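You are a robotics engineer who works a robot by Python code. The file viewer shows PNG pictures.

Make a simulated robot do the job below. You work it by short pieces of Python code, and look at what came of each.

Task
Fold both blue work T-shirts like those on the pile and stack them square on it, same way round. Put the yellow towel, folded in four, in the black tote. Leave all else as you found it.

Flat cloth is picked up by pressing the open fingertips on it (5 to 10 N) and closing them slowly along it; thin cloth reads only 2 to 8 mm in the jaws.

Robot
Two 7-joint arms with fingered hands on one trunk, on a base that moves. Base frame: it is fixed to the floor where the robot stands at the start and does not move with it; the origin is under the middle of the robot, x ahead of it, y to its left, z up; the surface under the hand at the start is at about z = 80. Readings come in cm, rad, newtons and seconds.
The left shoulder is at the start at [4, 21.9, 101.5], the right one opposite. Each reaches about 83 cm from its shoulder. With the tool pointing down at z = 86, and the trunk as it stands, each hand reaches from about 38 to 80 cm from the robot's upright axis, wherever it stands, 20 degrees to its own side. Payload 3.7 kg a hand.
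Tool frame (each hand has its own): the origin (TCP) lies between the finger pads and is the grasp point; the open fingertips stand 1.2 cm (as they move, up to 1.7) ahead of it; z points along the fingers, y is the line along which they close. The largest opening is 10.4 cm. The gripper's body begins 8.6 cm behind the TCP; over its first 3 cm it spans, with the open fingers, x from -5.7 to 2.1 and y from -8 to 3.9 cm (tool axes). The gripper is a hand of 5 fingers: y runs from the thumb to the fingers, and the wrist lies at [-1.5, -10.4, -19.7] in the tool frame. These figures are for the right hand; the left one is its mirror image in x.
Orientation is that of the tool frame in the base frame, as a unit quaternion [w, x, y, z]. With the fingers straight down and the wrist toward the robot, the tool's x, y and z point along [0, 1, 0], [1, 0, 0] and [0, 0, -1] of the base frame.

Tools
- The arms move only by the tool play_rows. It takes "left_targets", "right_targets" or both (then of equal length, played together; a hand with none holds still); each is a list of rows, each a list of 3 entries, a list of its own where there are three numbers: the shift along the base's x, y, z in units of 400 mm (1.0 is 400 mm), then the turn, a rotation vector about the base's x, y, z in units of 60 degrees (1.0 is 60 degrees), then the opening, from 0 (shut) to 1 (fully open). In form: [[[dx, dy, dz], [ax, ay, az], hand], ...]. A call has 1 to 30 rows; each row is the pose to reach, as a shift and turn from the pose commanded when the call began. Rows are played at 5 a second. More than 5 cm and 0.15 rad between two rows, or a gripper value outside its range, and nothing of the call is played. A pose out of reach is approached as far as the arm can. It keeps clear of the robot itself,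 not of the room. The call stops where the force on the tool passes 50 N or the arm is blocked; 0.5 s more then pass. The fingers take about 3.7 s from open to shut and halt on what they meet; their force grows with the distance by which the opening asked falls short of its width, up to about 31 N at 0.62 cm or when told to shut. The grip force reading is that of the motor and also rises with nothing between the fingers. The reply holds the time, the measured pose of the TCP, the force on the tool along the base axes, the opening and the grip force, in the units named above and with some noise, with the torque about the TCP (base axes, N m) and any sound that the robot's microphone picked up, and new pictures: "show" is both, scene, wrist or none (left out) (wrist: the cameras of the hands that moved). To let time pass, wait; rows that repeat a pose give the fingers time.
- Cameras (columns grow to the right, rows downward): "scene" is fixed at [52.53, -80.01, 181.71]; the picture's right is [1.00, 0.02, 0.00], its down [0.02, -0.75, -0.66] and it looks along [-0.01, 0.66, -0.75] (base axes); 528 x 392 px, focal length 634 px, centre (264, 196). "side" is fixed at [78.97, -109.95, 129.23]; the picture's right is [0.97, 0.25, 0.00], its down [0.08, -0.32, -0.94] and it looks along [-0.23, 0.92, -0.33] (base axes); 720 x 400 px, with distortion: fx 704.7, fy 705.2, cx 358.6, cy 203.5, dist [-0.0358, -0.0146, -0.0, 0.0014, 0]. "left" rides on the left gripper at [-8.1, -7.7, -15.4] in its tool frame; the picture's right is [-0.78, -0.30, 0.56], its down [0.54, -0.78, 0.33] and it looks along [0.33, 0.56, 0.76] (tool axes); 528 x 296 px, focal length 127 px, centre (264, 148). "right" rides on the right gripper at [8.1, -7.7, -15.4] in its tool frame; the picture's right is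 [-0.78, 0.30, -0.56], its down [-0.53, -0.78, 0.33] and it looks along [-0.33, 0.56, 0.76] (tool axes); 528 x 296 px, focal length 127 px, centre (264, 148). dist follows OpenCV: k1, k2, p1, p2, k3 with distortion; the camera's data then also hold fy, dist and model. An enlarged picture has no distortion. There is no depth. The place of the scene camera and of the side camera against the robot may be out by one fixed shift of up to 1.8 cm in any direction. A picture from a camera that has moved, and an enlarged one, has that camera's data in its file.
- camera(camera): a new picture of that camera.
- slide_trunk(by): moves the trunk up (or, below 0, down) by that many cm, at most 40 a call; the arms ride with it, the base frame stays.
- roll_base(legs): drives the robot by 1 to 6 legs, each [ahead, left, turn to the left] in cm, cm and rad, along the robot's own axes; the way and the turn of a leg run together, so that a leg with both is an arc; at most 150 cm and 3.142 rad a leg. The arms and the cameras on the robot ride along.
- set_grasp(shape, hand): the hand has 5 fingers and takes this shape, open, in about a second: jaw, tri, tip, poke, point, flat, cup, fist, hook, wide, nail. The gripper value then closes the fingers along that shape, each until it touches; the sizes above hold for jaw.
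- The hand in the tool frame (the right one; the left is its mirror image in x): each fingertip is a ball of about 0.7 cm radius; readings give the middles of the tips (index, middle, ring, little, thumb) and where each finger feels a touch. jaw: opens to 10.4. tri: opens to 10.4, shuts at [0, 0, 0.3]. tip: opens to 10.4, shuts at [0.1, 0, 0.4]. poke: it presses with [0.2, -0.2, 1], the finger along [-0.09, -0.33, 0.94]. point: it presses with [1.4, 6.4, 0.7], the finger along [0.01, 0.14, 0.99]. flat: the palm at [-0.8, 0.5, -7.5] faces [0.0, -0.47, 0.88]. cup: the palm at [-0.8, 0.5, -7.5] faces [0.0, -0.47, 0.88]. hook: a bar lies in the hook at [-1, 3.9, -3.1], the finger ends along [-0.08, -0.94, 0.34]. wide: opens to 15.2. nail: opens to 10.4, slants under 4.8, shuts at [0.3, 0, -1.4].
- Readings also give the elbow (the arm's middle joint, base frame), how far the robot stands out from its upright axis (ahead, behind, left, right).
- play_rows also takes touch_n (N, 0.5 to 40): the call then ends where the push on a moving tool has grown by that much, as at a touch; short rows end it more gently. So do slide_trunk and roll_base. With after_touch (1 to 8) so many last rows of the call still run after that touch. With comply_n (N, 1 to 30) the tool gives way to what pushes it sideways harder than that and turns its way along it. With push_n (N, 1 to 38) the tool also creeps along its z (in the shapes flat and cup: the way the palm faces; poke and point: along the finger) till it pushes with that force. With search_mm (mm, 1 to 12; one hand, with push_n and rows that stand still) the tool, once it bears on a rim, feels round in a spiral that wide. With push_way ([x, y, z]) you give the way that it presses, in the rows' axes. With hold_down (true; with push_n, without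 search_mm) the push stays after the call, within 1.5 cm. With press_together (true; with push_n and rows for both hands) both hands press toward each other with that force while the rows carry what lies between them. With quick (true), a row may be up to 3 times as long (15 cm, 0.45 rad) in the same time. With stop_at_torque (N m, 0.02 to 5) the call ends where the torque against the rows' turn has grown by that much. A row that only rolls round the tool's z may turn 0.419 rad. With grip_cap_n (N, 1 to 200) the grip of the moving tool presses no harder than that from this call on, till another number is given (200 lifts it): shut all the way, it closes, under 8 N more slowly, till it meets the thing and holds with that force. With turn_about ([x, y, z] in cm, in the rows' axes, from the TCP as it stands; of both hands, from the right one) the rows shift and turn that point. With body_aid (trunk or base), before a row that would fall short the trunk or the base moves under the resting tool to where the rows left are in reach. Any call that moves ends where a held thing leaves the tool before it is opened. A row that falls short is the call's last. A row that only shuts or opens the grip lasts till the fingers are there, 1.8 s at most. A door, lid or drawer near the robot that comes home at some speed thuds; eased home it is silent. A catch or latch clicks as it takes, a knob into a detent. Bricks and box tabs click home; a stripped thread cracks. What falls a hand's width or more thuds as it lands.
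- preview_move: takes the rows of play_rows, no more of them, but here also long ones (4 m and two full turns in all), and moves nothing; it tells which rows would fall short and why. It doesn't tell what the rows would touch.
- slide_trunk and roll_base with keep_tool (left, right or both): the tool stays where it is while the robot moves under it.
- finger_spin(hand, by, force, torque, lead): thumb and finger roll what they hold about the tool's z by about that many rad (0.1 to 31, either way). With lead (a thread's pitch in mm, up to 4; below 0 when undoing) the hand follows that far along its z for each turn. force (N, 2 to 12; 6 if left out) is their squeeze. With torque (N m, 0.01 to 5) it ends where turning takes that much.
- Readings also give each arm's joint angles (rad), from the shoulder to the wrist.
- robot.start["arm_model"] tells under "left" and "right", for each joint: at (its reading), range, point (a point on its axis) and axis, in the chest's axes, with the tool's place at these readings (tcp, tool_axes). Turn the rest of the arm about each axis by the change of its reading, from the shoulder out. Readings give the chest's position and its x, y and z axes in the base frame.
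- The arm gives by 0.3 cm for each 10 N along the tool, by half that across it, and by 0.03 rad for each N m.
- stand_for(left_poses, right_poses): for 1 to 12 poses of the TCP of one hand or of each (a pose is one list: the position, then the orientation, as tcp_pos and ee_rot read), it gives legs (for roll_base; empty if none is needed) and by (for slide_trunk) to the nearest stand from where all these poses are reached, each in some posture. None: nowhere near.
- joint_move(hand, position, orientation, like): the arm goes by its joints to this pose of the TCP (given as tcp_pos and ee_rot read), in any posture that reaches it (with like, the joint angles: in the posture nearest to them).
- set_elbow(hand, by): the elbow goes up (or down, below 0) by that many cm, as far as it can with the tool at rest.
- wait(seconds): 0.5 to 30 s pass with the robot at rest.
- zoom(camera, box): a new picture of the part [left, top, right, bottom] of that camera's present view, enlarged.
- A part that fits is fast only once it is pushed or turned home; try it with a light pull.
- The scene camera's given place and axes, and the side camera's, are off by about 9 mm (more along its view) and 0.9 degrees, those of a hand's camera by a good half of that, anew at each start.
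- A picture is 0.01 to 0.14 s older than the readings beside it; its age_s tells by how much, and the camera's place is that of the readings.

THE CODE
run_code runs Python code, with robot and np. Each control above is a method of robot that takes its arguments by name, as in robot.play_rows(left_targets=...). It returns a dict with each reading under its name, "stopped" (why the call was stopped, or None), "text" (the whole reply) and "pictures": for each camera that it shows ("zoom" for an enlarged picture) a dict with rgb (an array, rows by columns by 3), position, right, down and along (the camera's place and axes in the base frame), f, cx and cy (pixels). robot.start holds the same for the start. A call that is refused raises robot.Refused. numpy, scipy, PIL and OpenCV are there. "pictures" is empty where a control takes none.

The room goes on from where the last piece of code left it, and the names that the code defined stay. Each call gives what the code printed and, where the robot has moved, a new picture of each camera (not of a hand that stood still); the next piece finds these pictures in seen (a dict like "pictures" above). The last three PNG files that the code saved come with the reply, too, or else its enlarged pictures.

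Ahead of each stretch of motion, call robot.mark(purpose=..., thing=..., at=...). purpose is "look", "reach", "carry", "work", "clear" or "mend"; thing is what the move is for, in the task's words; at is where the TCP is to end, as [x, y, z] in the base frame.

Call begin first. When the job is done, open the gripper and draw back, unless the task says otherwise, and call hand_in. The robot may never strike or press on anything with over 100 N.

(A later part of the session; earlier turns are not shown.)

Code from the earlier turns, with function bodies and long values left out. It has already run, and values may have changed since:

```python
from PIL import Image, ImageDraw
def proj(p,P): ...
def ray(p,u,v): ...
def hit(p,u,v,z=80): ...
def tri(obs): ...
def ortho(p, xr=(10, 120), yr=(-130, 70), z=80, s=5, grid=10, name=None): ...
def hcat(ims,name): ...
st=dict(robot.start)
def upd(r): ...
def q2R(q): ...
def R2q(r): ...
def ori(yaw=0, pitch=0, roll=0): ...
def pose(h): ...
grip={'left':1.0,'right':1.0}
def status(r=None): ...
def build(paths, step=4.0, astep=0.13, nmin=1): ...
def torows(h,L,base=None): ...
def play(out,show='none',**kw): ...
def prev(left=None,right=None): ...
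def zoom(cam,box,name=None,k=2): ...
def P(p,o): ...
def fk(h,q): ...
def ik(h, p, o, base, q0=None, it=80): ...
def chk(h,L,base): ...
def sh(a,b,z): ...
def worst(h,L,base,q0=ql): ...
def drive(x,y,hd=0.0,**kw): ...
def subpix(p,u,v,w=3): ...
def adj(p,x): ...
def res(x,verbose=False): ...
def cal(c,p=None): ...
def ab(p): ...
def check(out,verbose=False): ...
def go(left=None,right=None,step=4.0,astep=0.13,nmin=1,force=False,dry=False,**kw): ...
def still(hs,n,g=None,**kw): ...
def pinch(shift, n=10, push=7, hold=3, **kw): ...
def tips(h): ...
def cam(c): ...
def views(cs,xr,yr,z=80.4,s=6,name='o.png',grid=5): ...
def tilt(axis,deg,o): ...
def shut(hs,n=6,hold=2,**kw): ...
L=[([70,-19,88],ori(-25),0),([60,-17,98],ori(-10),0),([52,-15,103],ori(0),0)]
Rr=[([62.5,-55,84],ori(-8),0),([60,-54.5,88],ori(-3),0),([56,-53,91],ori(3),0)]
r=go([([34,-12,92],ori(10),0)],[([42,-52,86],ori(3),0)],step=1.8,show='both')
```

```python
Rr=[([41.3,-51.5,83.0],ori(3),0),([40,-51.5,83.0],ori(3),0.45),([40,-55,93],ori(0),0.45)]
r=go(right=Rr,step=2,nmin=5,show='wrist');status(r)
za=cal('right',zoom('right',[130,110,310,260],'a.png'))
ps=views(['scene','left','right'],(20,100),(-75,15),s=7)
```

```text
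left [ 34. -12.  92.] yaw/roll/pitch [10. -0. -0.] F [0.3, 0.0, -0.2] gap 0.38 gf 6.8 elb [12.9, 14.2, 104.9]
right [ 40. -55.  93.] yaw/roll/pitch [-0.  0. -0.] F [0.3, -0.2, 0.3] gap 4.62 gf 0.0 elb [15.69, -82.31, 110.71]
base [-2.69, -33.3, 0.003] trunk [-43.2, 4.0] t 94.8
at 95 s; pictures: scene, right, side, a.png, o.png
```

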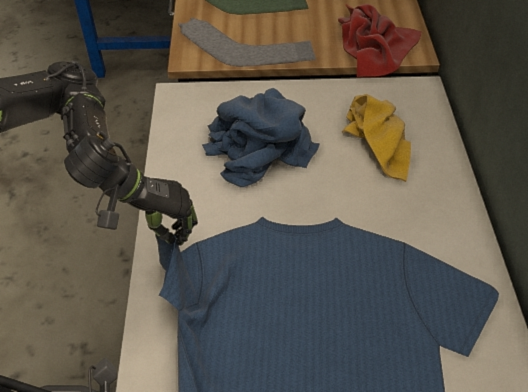

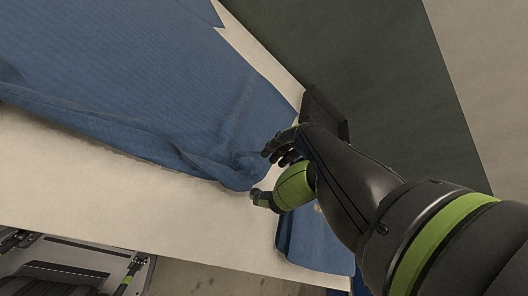

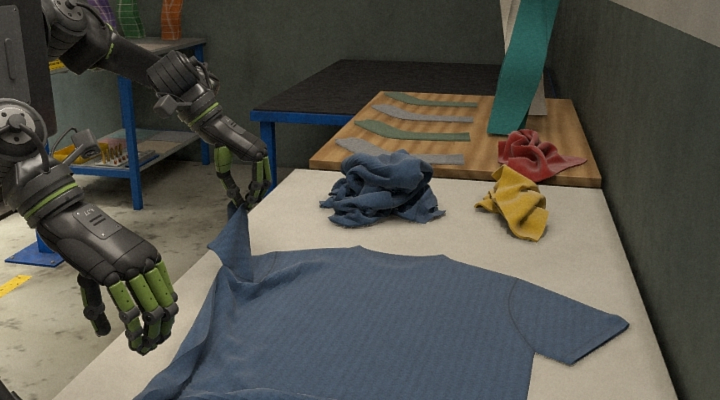

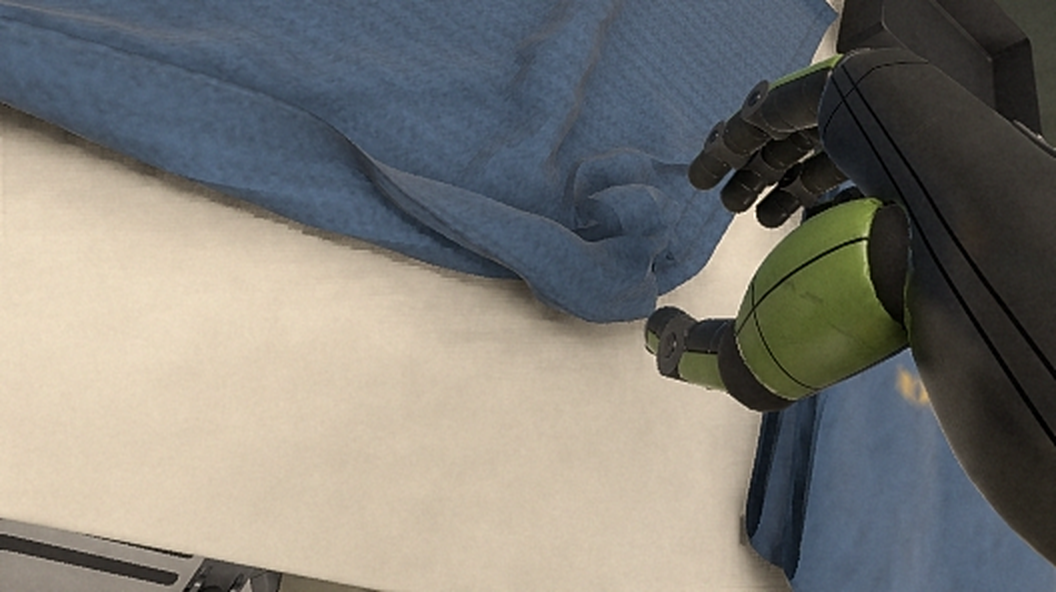

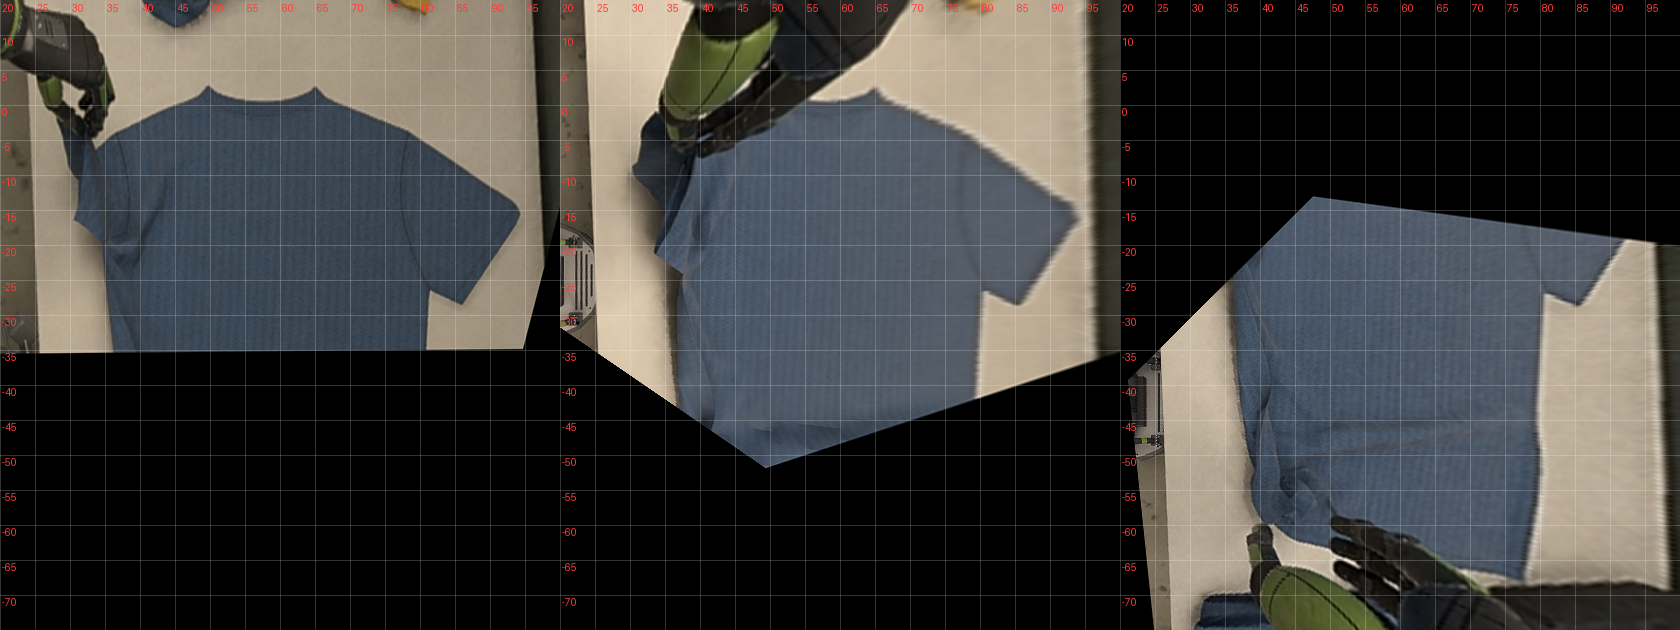

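```python
za=cal('right',zoom('right',[195,140,275,200],'a.png'))
zl=cal('left',zoom('left',[420,0,528,110],'b.png'))
```

```text
at 95 s; pictures: a.png, b.png
```

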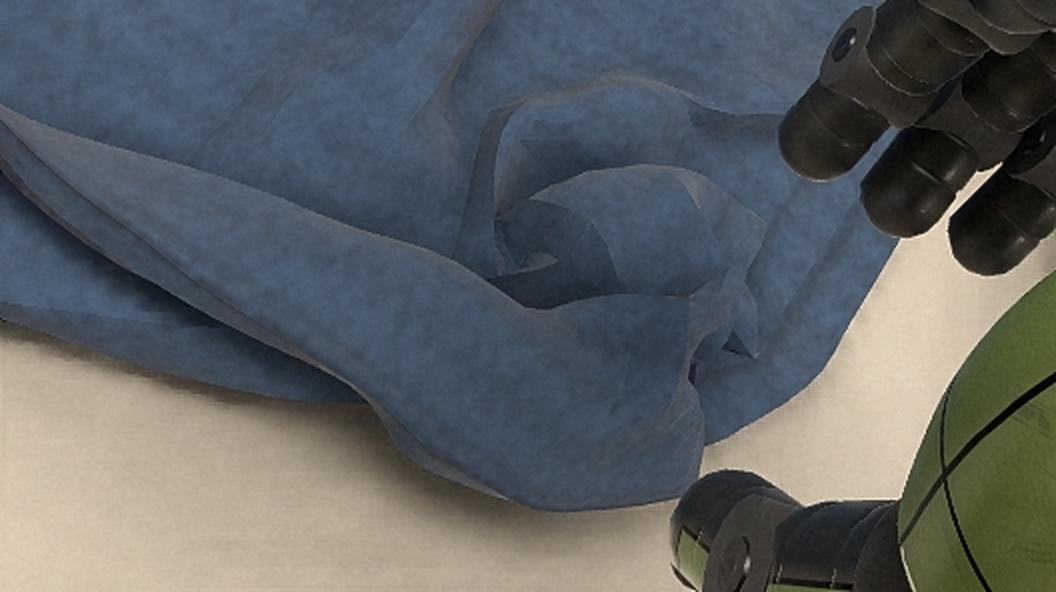

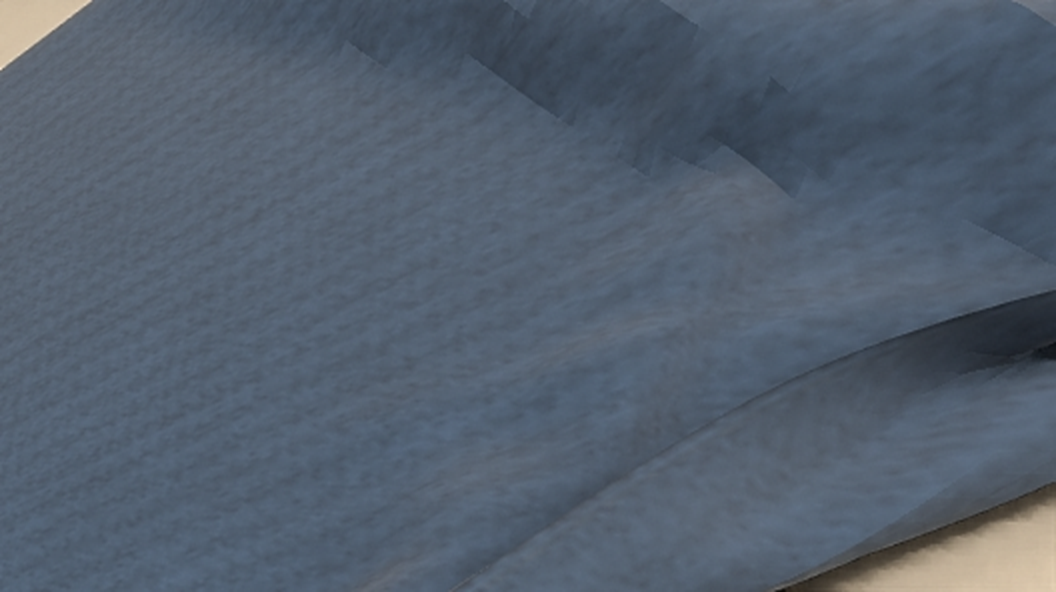

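```python
for n,u,v in[('e1',370,400),('e2',560,510),('e3',690,490),('tip',755,358),('in',690,297)]:
    print(n,np.round(hit(za,u/2,v/2,82),1),np.round(hit(za,u/2,v/2,83),1))
r=go(right=[([38.5,-58.5,87],ori(35),0.36)],step=2,show='wrist');status(r)
za1=za
za=cal('right',zoom('right',[205,130,315,230],'a.png'))
```

```text
e1 [ 38.9 -51.8  82. ] [ 38.6 -51.6  83. ]
e2 [ 38.6 -56.4  82. ] [ 38.4 -56.1  83. ]
e3 [ 40.3 -59.1  82. ] [ 40.  -58.6  83. ]
tip [ 43.8 -59.5  82. ] [ 43.4 -59.   83. ]
in [ 44.3 -57.3  82. ] [ 43.8 -56.9  83. ]
left [ 34.1 -12.1  92. ] yaw/roll/pitch [10. -0. -0.] F [0.1, 0.0, -0.3] gap 0.38 gf 7.0 elb [12.9, 14.2, 104.9]
right [ 38.5 -58.4  87. ] yaw/roll/pitch [35. -0. -0.] F [0.7, -0.5, 0.1] gap 3.78 gf 0.1 elb [9.89, -85.31, 113.21]
base [-2.69, -33.3, 0.003] trunk [-43.2, 4.0] t 96.8
at 97 s; pictures: scene, right, side, a.png
```

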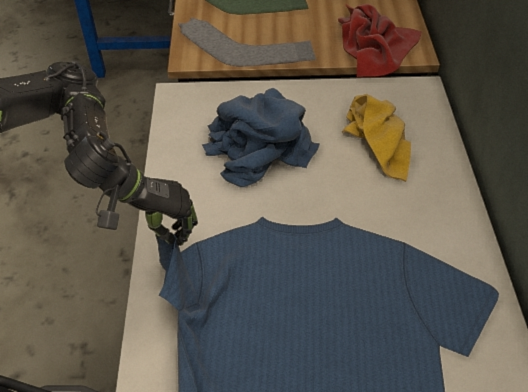

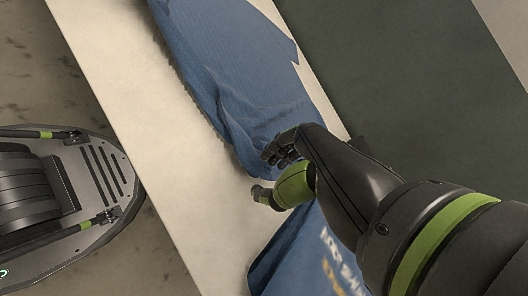

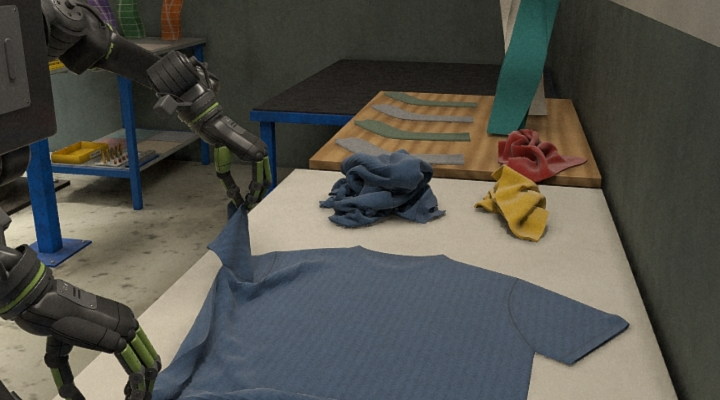

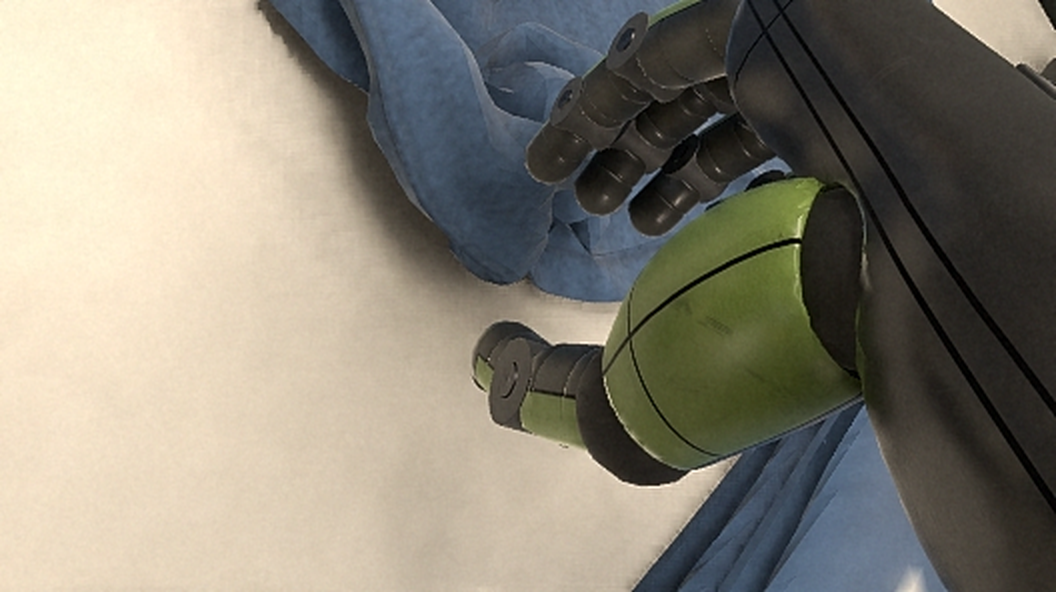

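```python
print('e1',tri([(za1,370/2,400/2),(za,368/2,92/2)]))
print('e3',tri([(za1,690/2,490/2),(za,505/2,285/2)]))
print('e2',tri([(za1,500/2,497/2),(za,430/2,220/2)]))
print('tip',tri([(za1,755/2,358/2),(za,590/2,252/2)]))
r=go(right=[([39.1,-58.6,84],ori(40),0.36),([39.2,-58.5,81.6],ori(40),0.36)],step=1.0);status(r)
r=shut(['right'],show='wrist');status(r);print(st['right_fingertips'])
za=cal('right',zoom('right',[205,130,315,230],'a.png'))
```

```text
e1 (array([ 39.03661028, -51.94130933,  81.28554377]), [0.020868492287817068, 0.020868492287814466])
e3 (array([ 40.39150458, -59.31585188,  81.27337746]), [0.13612908976661095, 0.1361290897666145])
e2 (array([ 39.03127486, -55.99668784,  80.39641626]), [0.4713859710801208, 0.47138597108011615])
tip (array([ 44.21561966, -59.98070878,  80.90937893]), [0.040497339831681, 0.040497339831685825])
left [ 34. -12.  92.] yaw/roll/pitch [10. -0. -0.] F [0.1, 0.0, -0.5] gap 0.38 gf 6.6 elb [12.9, 14.2, 104.9]
right [ 39.3 -58.3  81.8] yaw/roll/pitch [40. -0.  0.] F [0.5, -1.0, 3.3] gap 3.78 gf 0.1 elb [11.2, -84.4, 111.29]
base [-2.69, -33.3, 0.003] trunk [-43.2, 4.0] t 98.7
left [ 34.  -12.1  92. ] yaw/roll/pitch [10. -0. -0.] F [0.2, 0.0, -0.4] gap 0.38 gf 6.5 elb [12.9, 14.2, 104.9]
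right [ 39.3 -58.4  81.8] yaw/roll/pitch [40. -0.  0.] F [1.2, -1.0, 3.6] gap 0.0 gf 6.9 elb [11.2, -84.4, 111.29]
base [-2.69, -33.3, 0.003] trunk [-43.2, 4.0] t 103.6
[[0.84, 0.35, 0.48], [-1.02, -0.05, 0.5], [-2.57, 0.04, -0.03], [-4.23, 0.15, -1.25], [-0.08, -0.3, 0.4]]
at 104 s; pictures: scene, right, side, a.png
```

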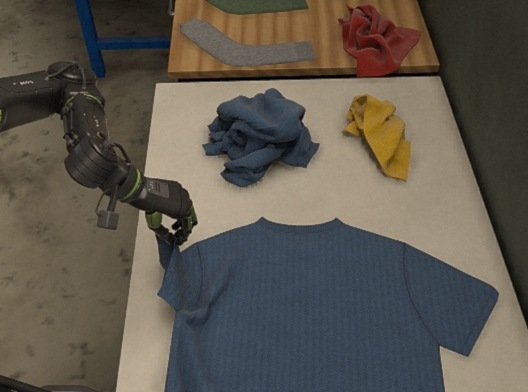

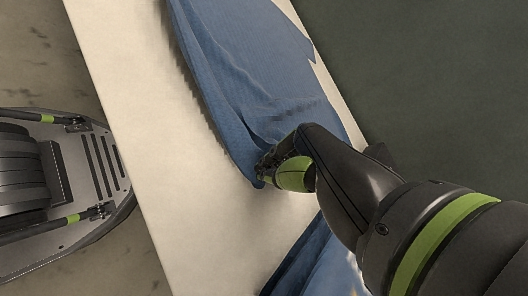

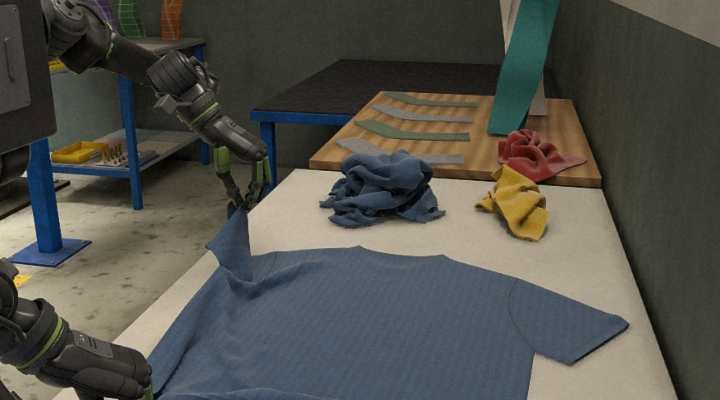

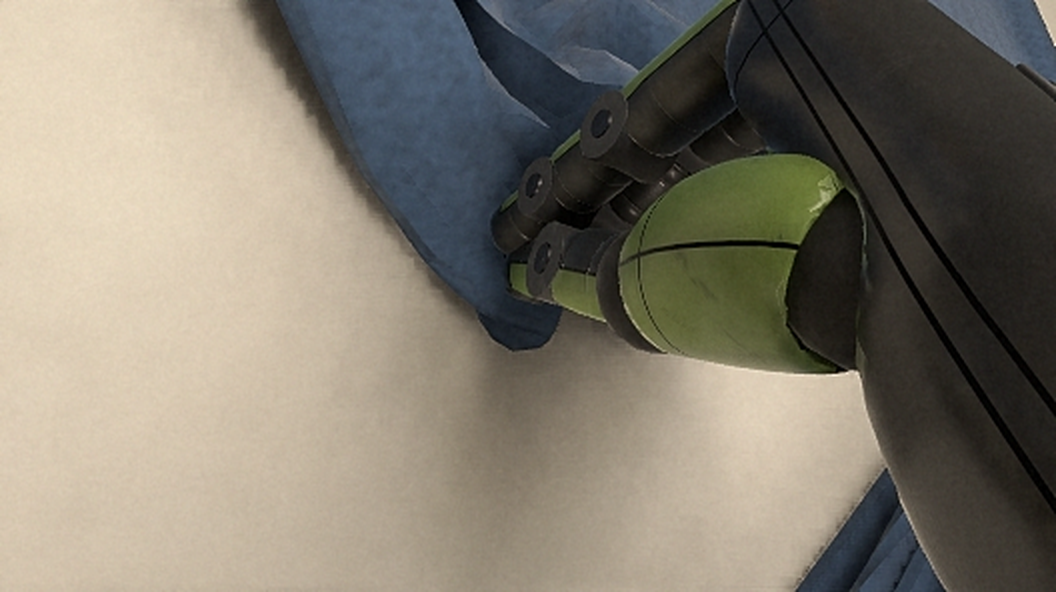

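```python
for n,u,v in[('out',520,350),('c',478,315),('c2',560,325),('e',360,170)]:
    print(n,np.round(hit(za,u/2,v/2,80.5),1))
r=go(right=[([39.3,-58.4,83.6],ori(40,4),0.05),([39.9,-58.3,83.6],ori(42,7),0.36)],nmin=3,step=1.0,show='wrist');status(r)
print(np.round(tips('right'),1))
za=cal('right',zoom('right',[205,130,315,230],'a.png'))
I=ortho(za,xr=(30,52),yr=(-68,-48),z=80.6,s=30,grid=2);D=ImageDraw.Draw(I)
for t in tips('right'): 
    u,v=(t[0]-30)*30,(-48-t[1])*30;D.ellipse([u-21,v-21,u+21,v+21],outline=(255,255,0))
I.save('o.png')
```

```text
out [ 38.  -60.1  80.5]
c [ 37.3 -58.8  80.5]
c2 [ 39.4 -60.   80.5]
e [ 35.9 -54.6  80.5]
left [ 34.  -12.1  92. ] yaw/roll/pitch [10. -0. -0.] F [0.3, 0.0, -0.4] gap 0.38 gf 7.0 elb [12.9, 14.2, 104.9]
right [ 39.9 -58.4  83.5] yaw/roll/pitch [42.  0.  7.] F [0.3, -0.4, 0.7] gap 3.43 gf 0.0 elb [9.9, -85.09, 112.4]
base [-2.69, -33.3, 0.003] trunk [-43.2, 4.0] t 105.4
[[ 41.3 -56.2  83.4]
 [ 42.6 -57.4  83.4]
 [ 43.7 -58.7  83.7]
 [ 44.7 -59.9  85. ]
 [ 38.  -60.1  82.8]]
at 105 s; pictures: scene, right, side, a.png, o.png
```

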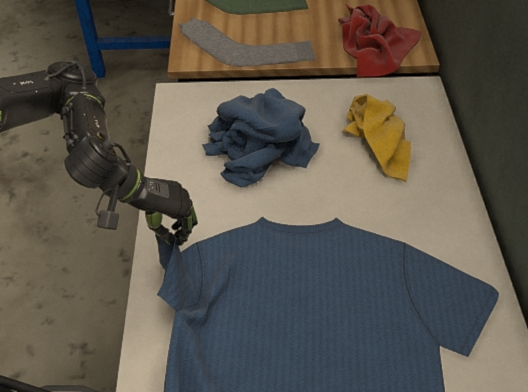

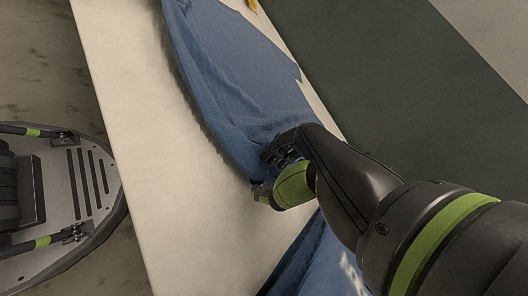

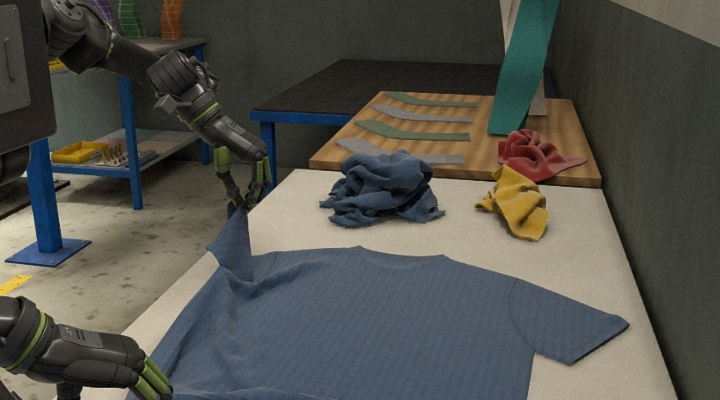

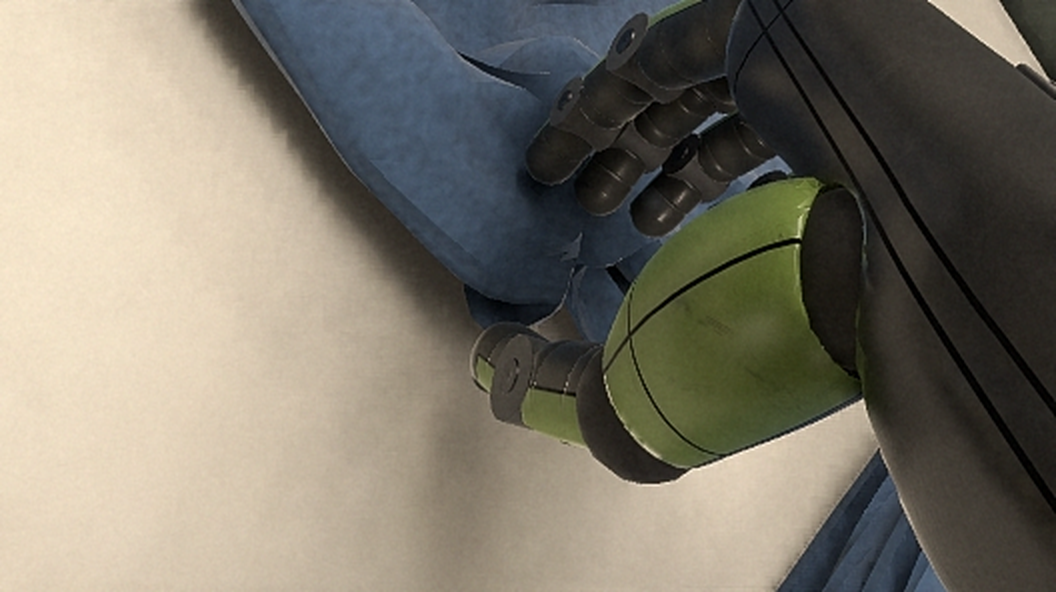

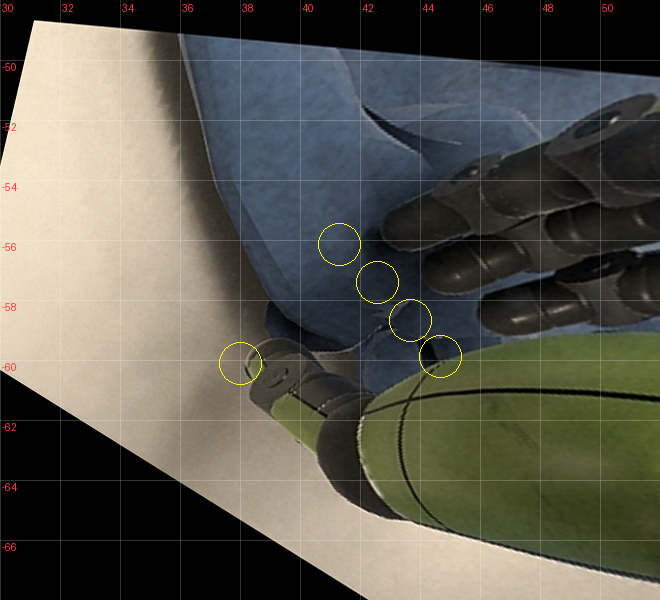

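```python
def from_thumb(t,o,g): return np.array(t,float)-o.apply([0,-(0.75+5.2*g),0.3])
def from_fing(t,o,g): return np.array(t,float)-o.apply([0,(0.75+5.2*g),0.4])
o=ori(42,22);d=np.array([np.cos(np.radians(42)),np.sin(np.radians(42)),0])
t0=np.array([37.5,-59.6,80.75])
r=go(right=[(from_thumb(t0+[0,0,1],o,0.36),o,0.36),(from_thumb(t0,o,0.36),o,0.36)],step=0.5);status(r);print(np.round(tips('right'),1))
W=[(from_thumb(t0+d*s,o,g),o,g) for s,g in[(1.2,0.3),(2.3,0.18),(2.6,0.0),(2.6,0.0)]]
r=go(right=W,step=0.5,nmin=3,show='wrist');status(r);print(st['right_fingertips'])
za=cal('right',zoom('right',[205,130,315,230],'a.png'))
```

```text
left [ 34.  -12.1  92. ] yaw/roll/pitch [10. -0. -0.] F [0.2, 0.1, -0.2] gap 0.38 gf 7.0 elb [12.9, 14.2, 104.9]
right [ 39.2 -58.1  82.2] yaw/roll/pitch [42. -0. 22.] F [0.2, -2.0, 4.9] gap 3.53 gf 0.0 elb [7.71, -85.59, 112.28]
base [-2.69, -33.3, 0.003] trunk [-43.2, 4.0] t 106.9
[[ 40.6 -55.9  82.8]
 [ 41.8 -57.2  82.8]
 [ 42.9 -58.5  83.2]
 [ 43.6 -59.9  84.4]
 [ 37.5 -59.6  81.1]]
left [ 34. -12.  92.] yaw/roll/pitch [10. -0. -0.] F [0.2, 0.0, -0.2] gap 0.38 gf 6.5 elb [12.9, 14.2, 104.9]
right [ 39.9 -57.4  81.3] yaw/roll/pitch [42. -0. 22.] F [0.9, 0.3, 2.8] gap 1.4 gf 6.7 elb [8.39, -85.21, 111.2]
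base [-2.69, -33.3, 0.003] trunk [-43.2, 4.0] t 109.7
[[0.54, 1.2, 0.29], [-1.14, 1.59, 0.34], [-2.79, 0.99, -0.03], [-4.19, 1.21, -1.19], [0.12, -0.57, 0.02]]
at 110 s; pictures: scene, right, side, a.png
```

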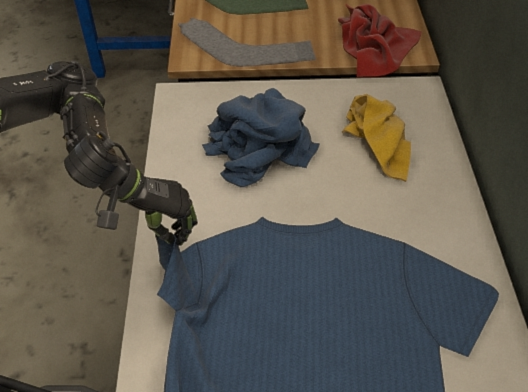

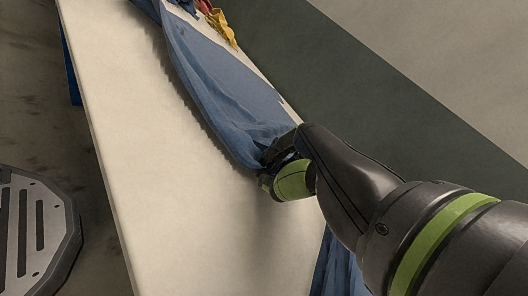

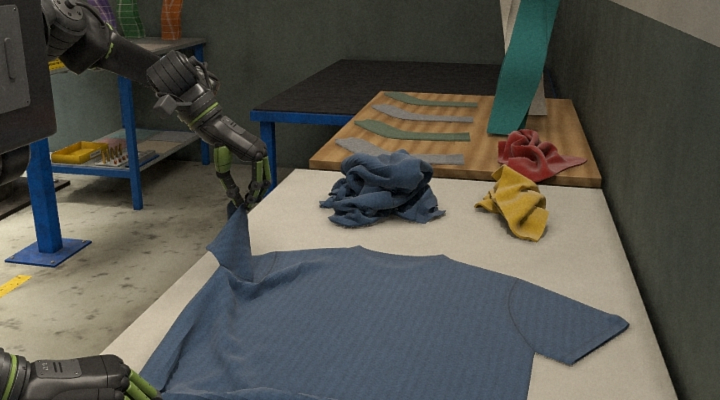

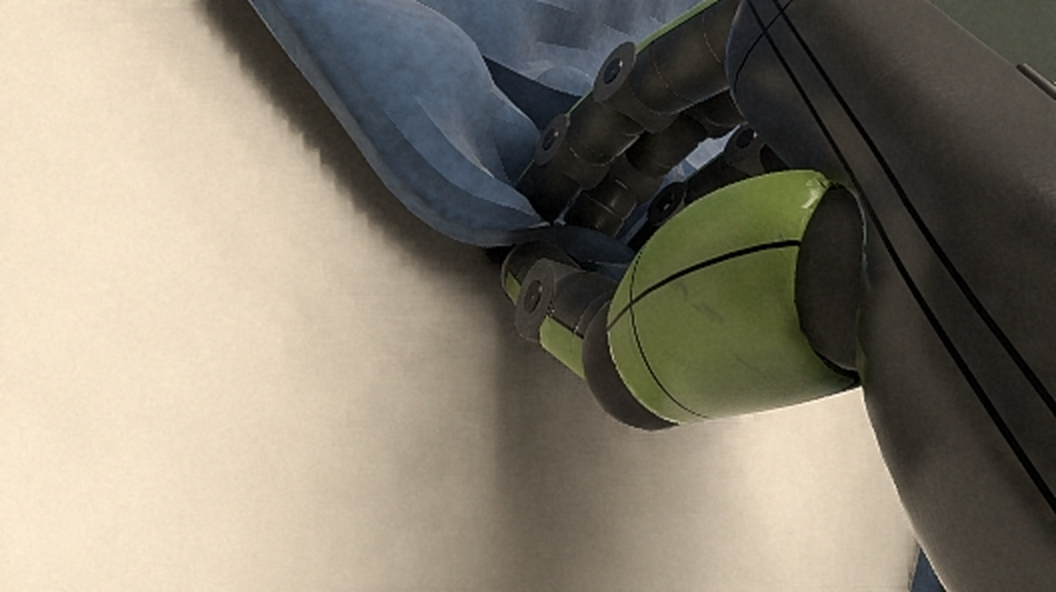

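```python
L=[([42,-12,101],ori(10),0),([50,-11,113],ori(5),0)]
Rr=[([41,-58.5,89],ori(30,12),0),([48,-58.5,104],ori(15,5),0)]
r=go(L,Rr,step=2.2,show='both');status(r)
print(st['left_fingertips'],st['right_fingertips'])
```

```text
left [ 50. -11. 113.] yaw/roll/pitch [5. 0. 0.] F [0.1, -0.4, -0.8] gap 0.38 gf 7.4 elb [25.3, 9.12, 115.68]
right [ 48.  -58.5 103.8] yaw/roll/pitch [15.  0.  5.] F [0.3, -0.4, 0.2] gap 1.15 gf 7.1 elb [16.99, -81.79, 111.28]
base [-2.69, -33.3, 0.003] trunk [-43.2, 4.0] t 113.2
[[-0.61, 0.83, 0.37], [1.11, 0.73, 0.29], [2.7, 0.25, -0.02], [4.33, 0.49, -1.24], [-0.01, -0.53, 0.08]] [[0.63, 1.11, 0.27], [-1.17, 1.2, 0.35], [-2.7, 0.88, 0.03], [-4.3, 1.05, -1.3], [0.08, -0.64, 0.2]]
at 114 s; pictures: scene, right, left, side
```

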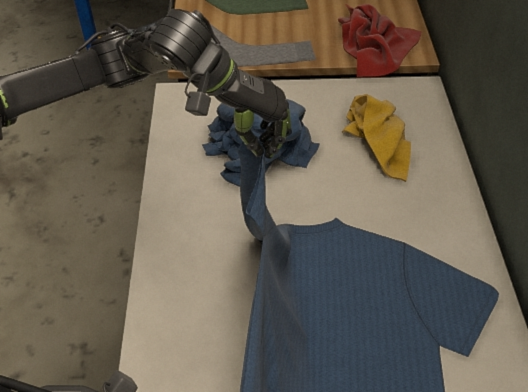

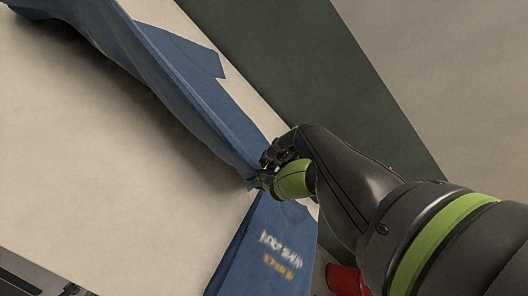

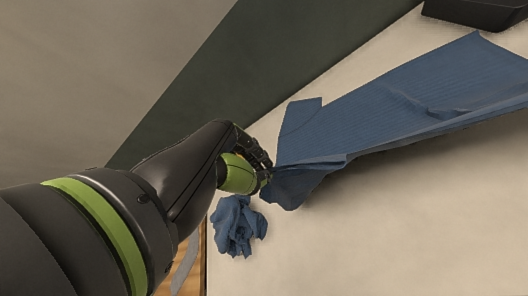

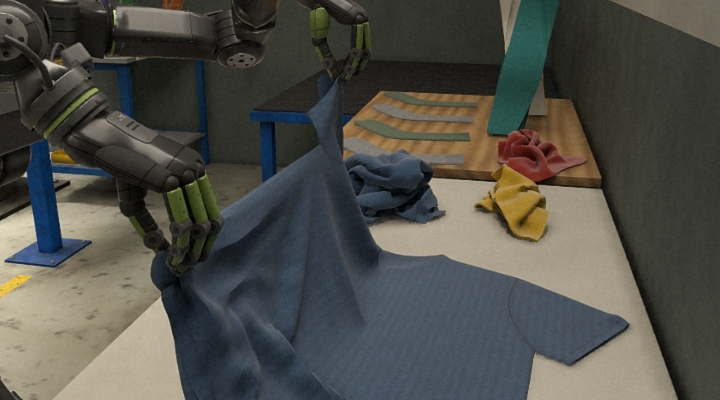

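```python
zoom('side',[110,180,400,400],'a.png');zoom('left',[330,20,528,170],'b.png');zoom('right',[150,90,330,240],'c.png')
```

```text
at 114 s; pictures: a.png, b.png, c.png
```

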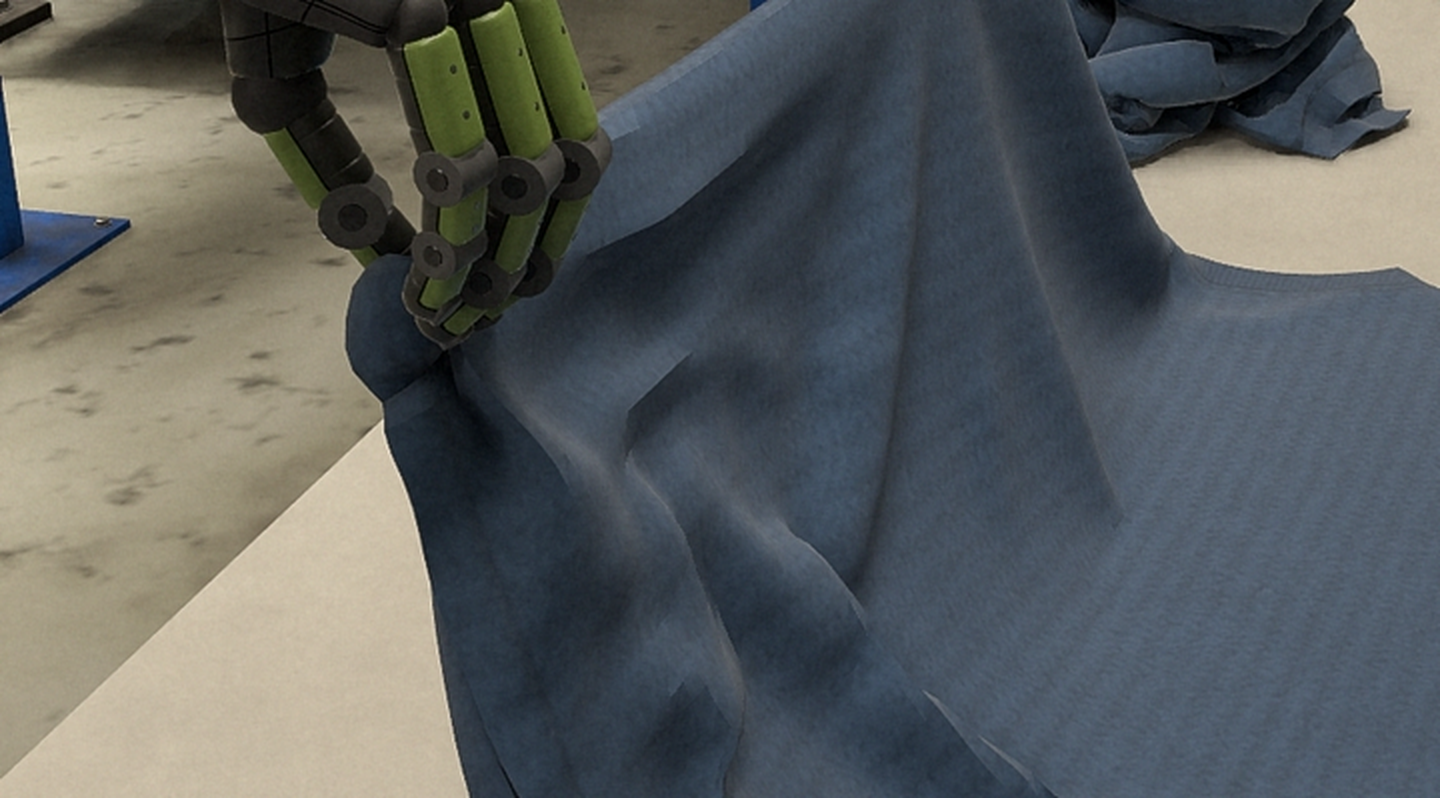

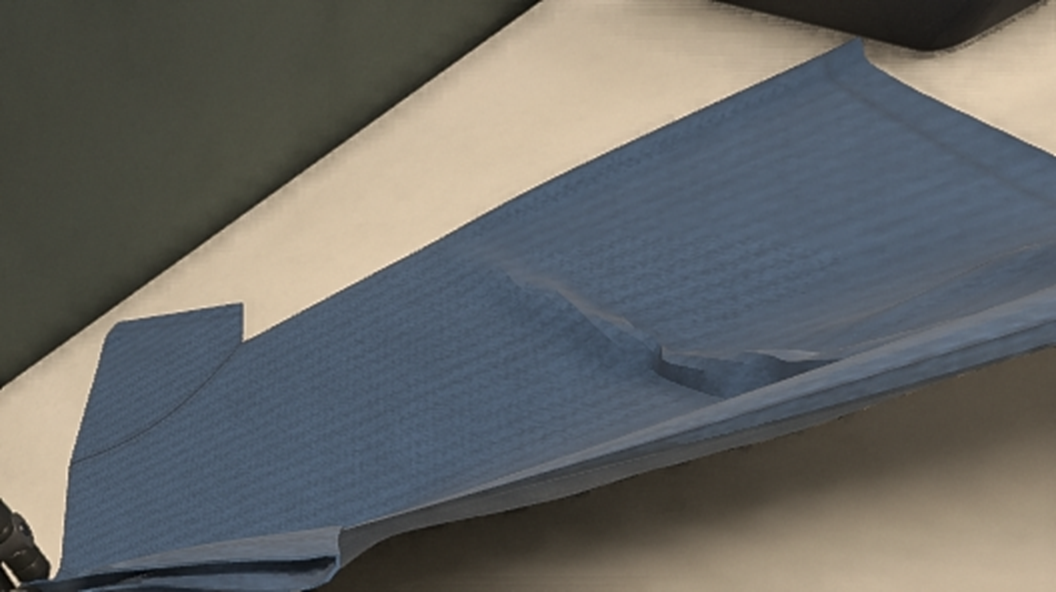

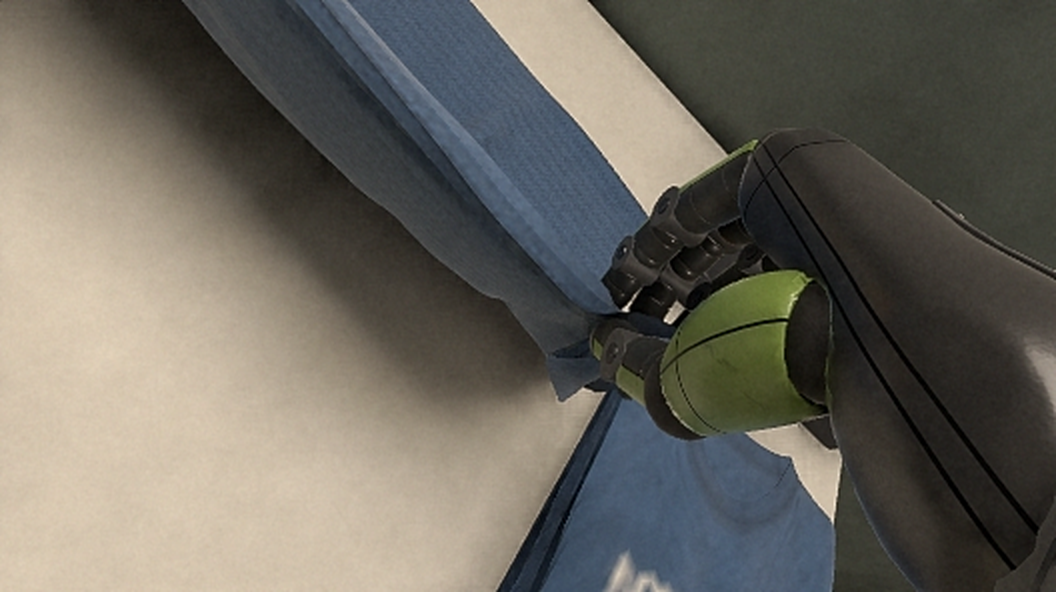

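```python
L=[([44,-12,106],ori(8),0),([40,-13,101.5],ori(10),0)]
Rr=[([42,-59,96],ori(15,5),0),([37.5,-59.5,89.5],ori(15,5),0)]
r=go(L,Rr,step=2.0,show='both');status(r)
ps=views(['scene','left','right'],(20,100),(-75,15),s=7)
```

```text
left [ 40.  -13.  101.4] yaw/roll/pitch [10.  0. -0.] F [0.1, -0.1, -0.4] gap 0.38 gf 6.8 elb [20.19, 12.11, 109.71]
right [ 37.4 -59.5  89.5] yaw/roll/pitch [15. -0.  5.] F [0.4, -0.1, 0.3] gap 1.15 gf 7.7 elb [6.7, -85.8, 112.0]
base [-2.69, -33.3, 0.003] trunk [-43.2, 4.0] t 116.8
at 118 s; pictures: scene, right, left, side, o.png
```

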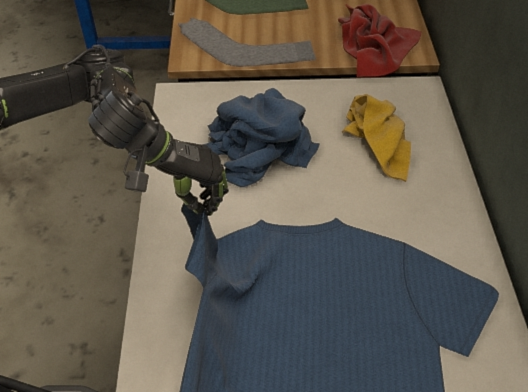

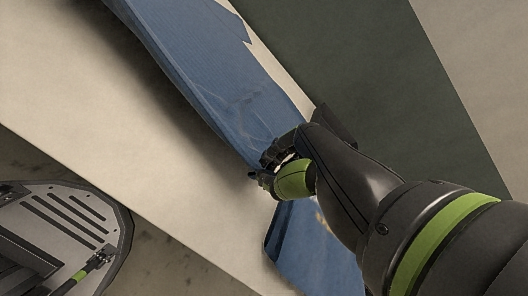

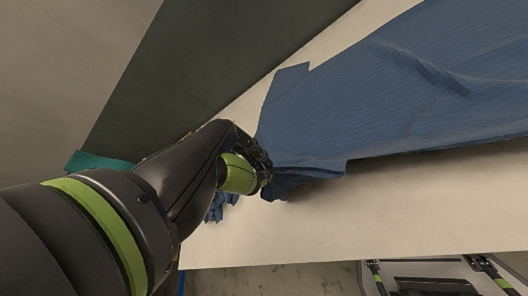

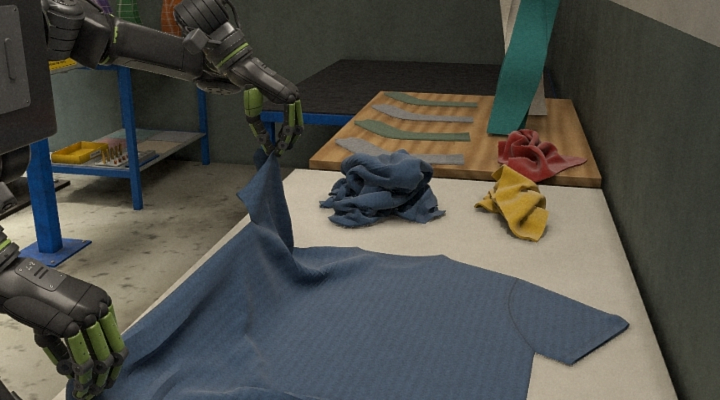

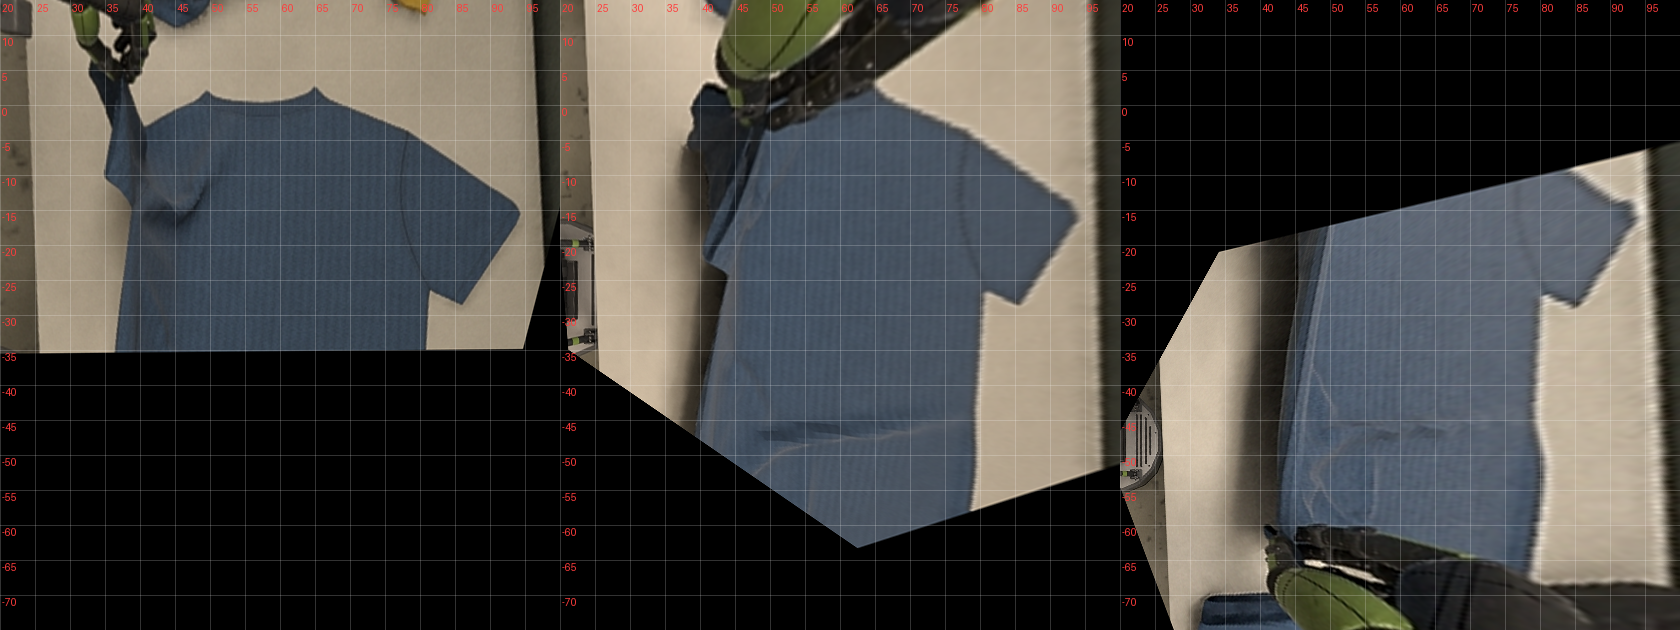

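```python
robot.mark(purpose='work',thing='fold the near side of the flat blue T-shirt',at=[63.5,-15.5,83.5])
L=[([45,-14,101.5],ori(0),0),([55,-15,92.5],ori(-15,-5),0),([63,-15.5,84],ori(-25,-5),0)]
Rr=[([40.5,-59.7,89.3],ori(10,-3),0),([44.5,-60,86.8],ori(3,-15),0),([47.5,-60,83.5],ori(0,-25),0)]
r=go(L,Rr,step=1.8,show='both');status(r)
ps=views(['scene','left','right'],(20,100),(-75,15),s=7)
```

```text
left [ 63.  -15.5  84. ] yaw/roll/pitch [-25.   0.  -5.] F [0.3, 0.1, -0.4] gap 0.38 gf 7.1 elb [28.02, -0.39, 106.1]
right [ 47.5 -60.   83.5] yaw/roll/pitch [ -0.  -0. -25.] F [0.4, 0.0, 0.6] gap 1.12 gf 7.1 elb [20.5, -75.88, 104.59]
base [-2.69, -33.3, 0.003] trunk [-43.2, 4.0] t 121.7
at 122 s; pictures: scene, right, left, side, o.png
```

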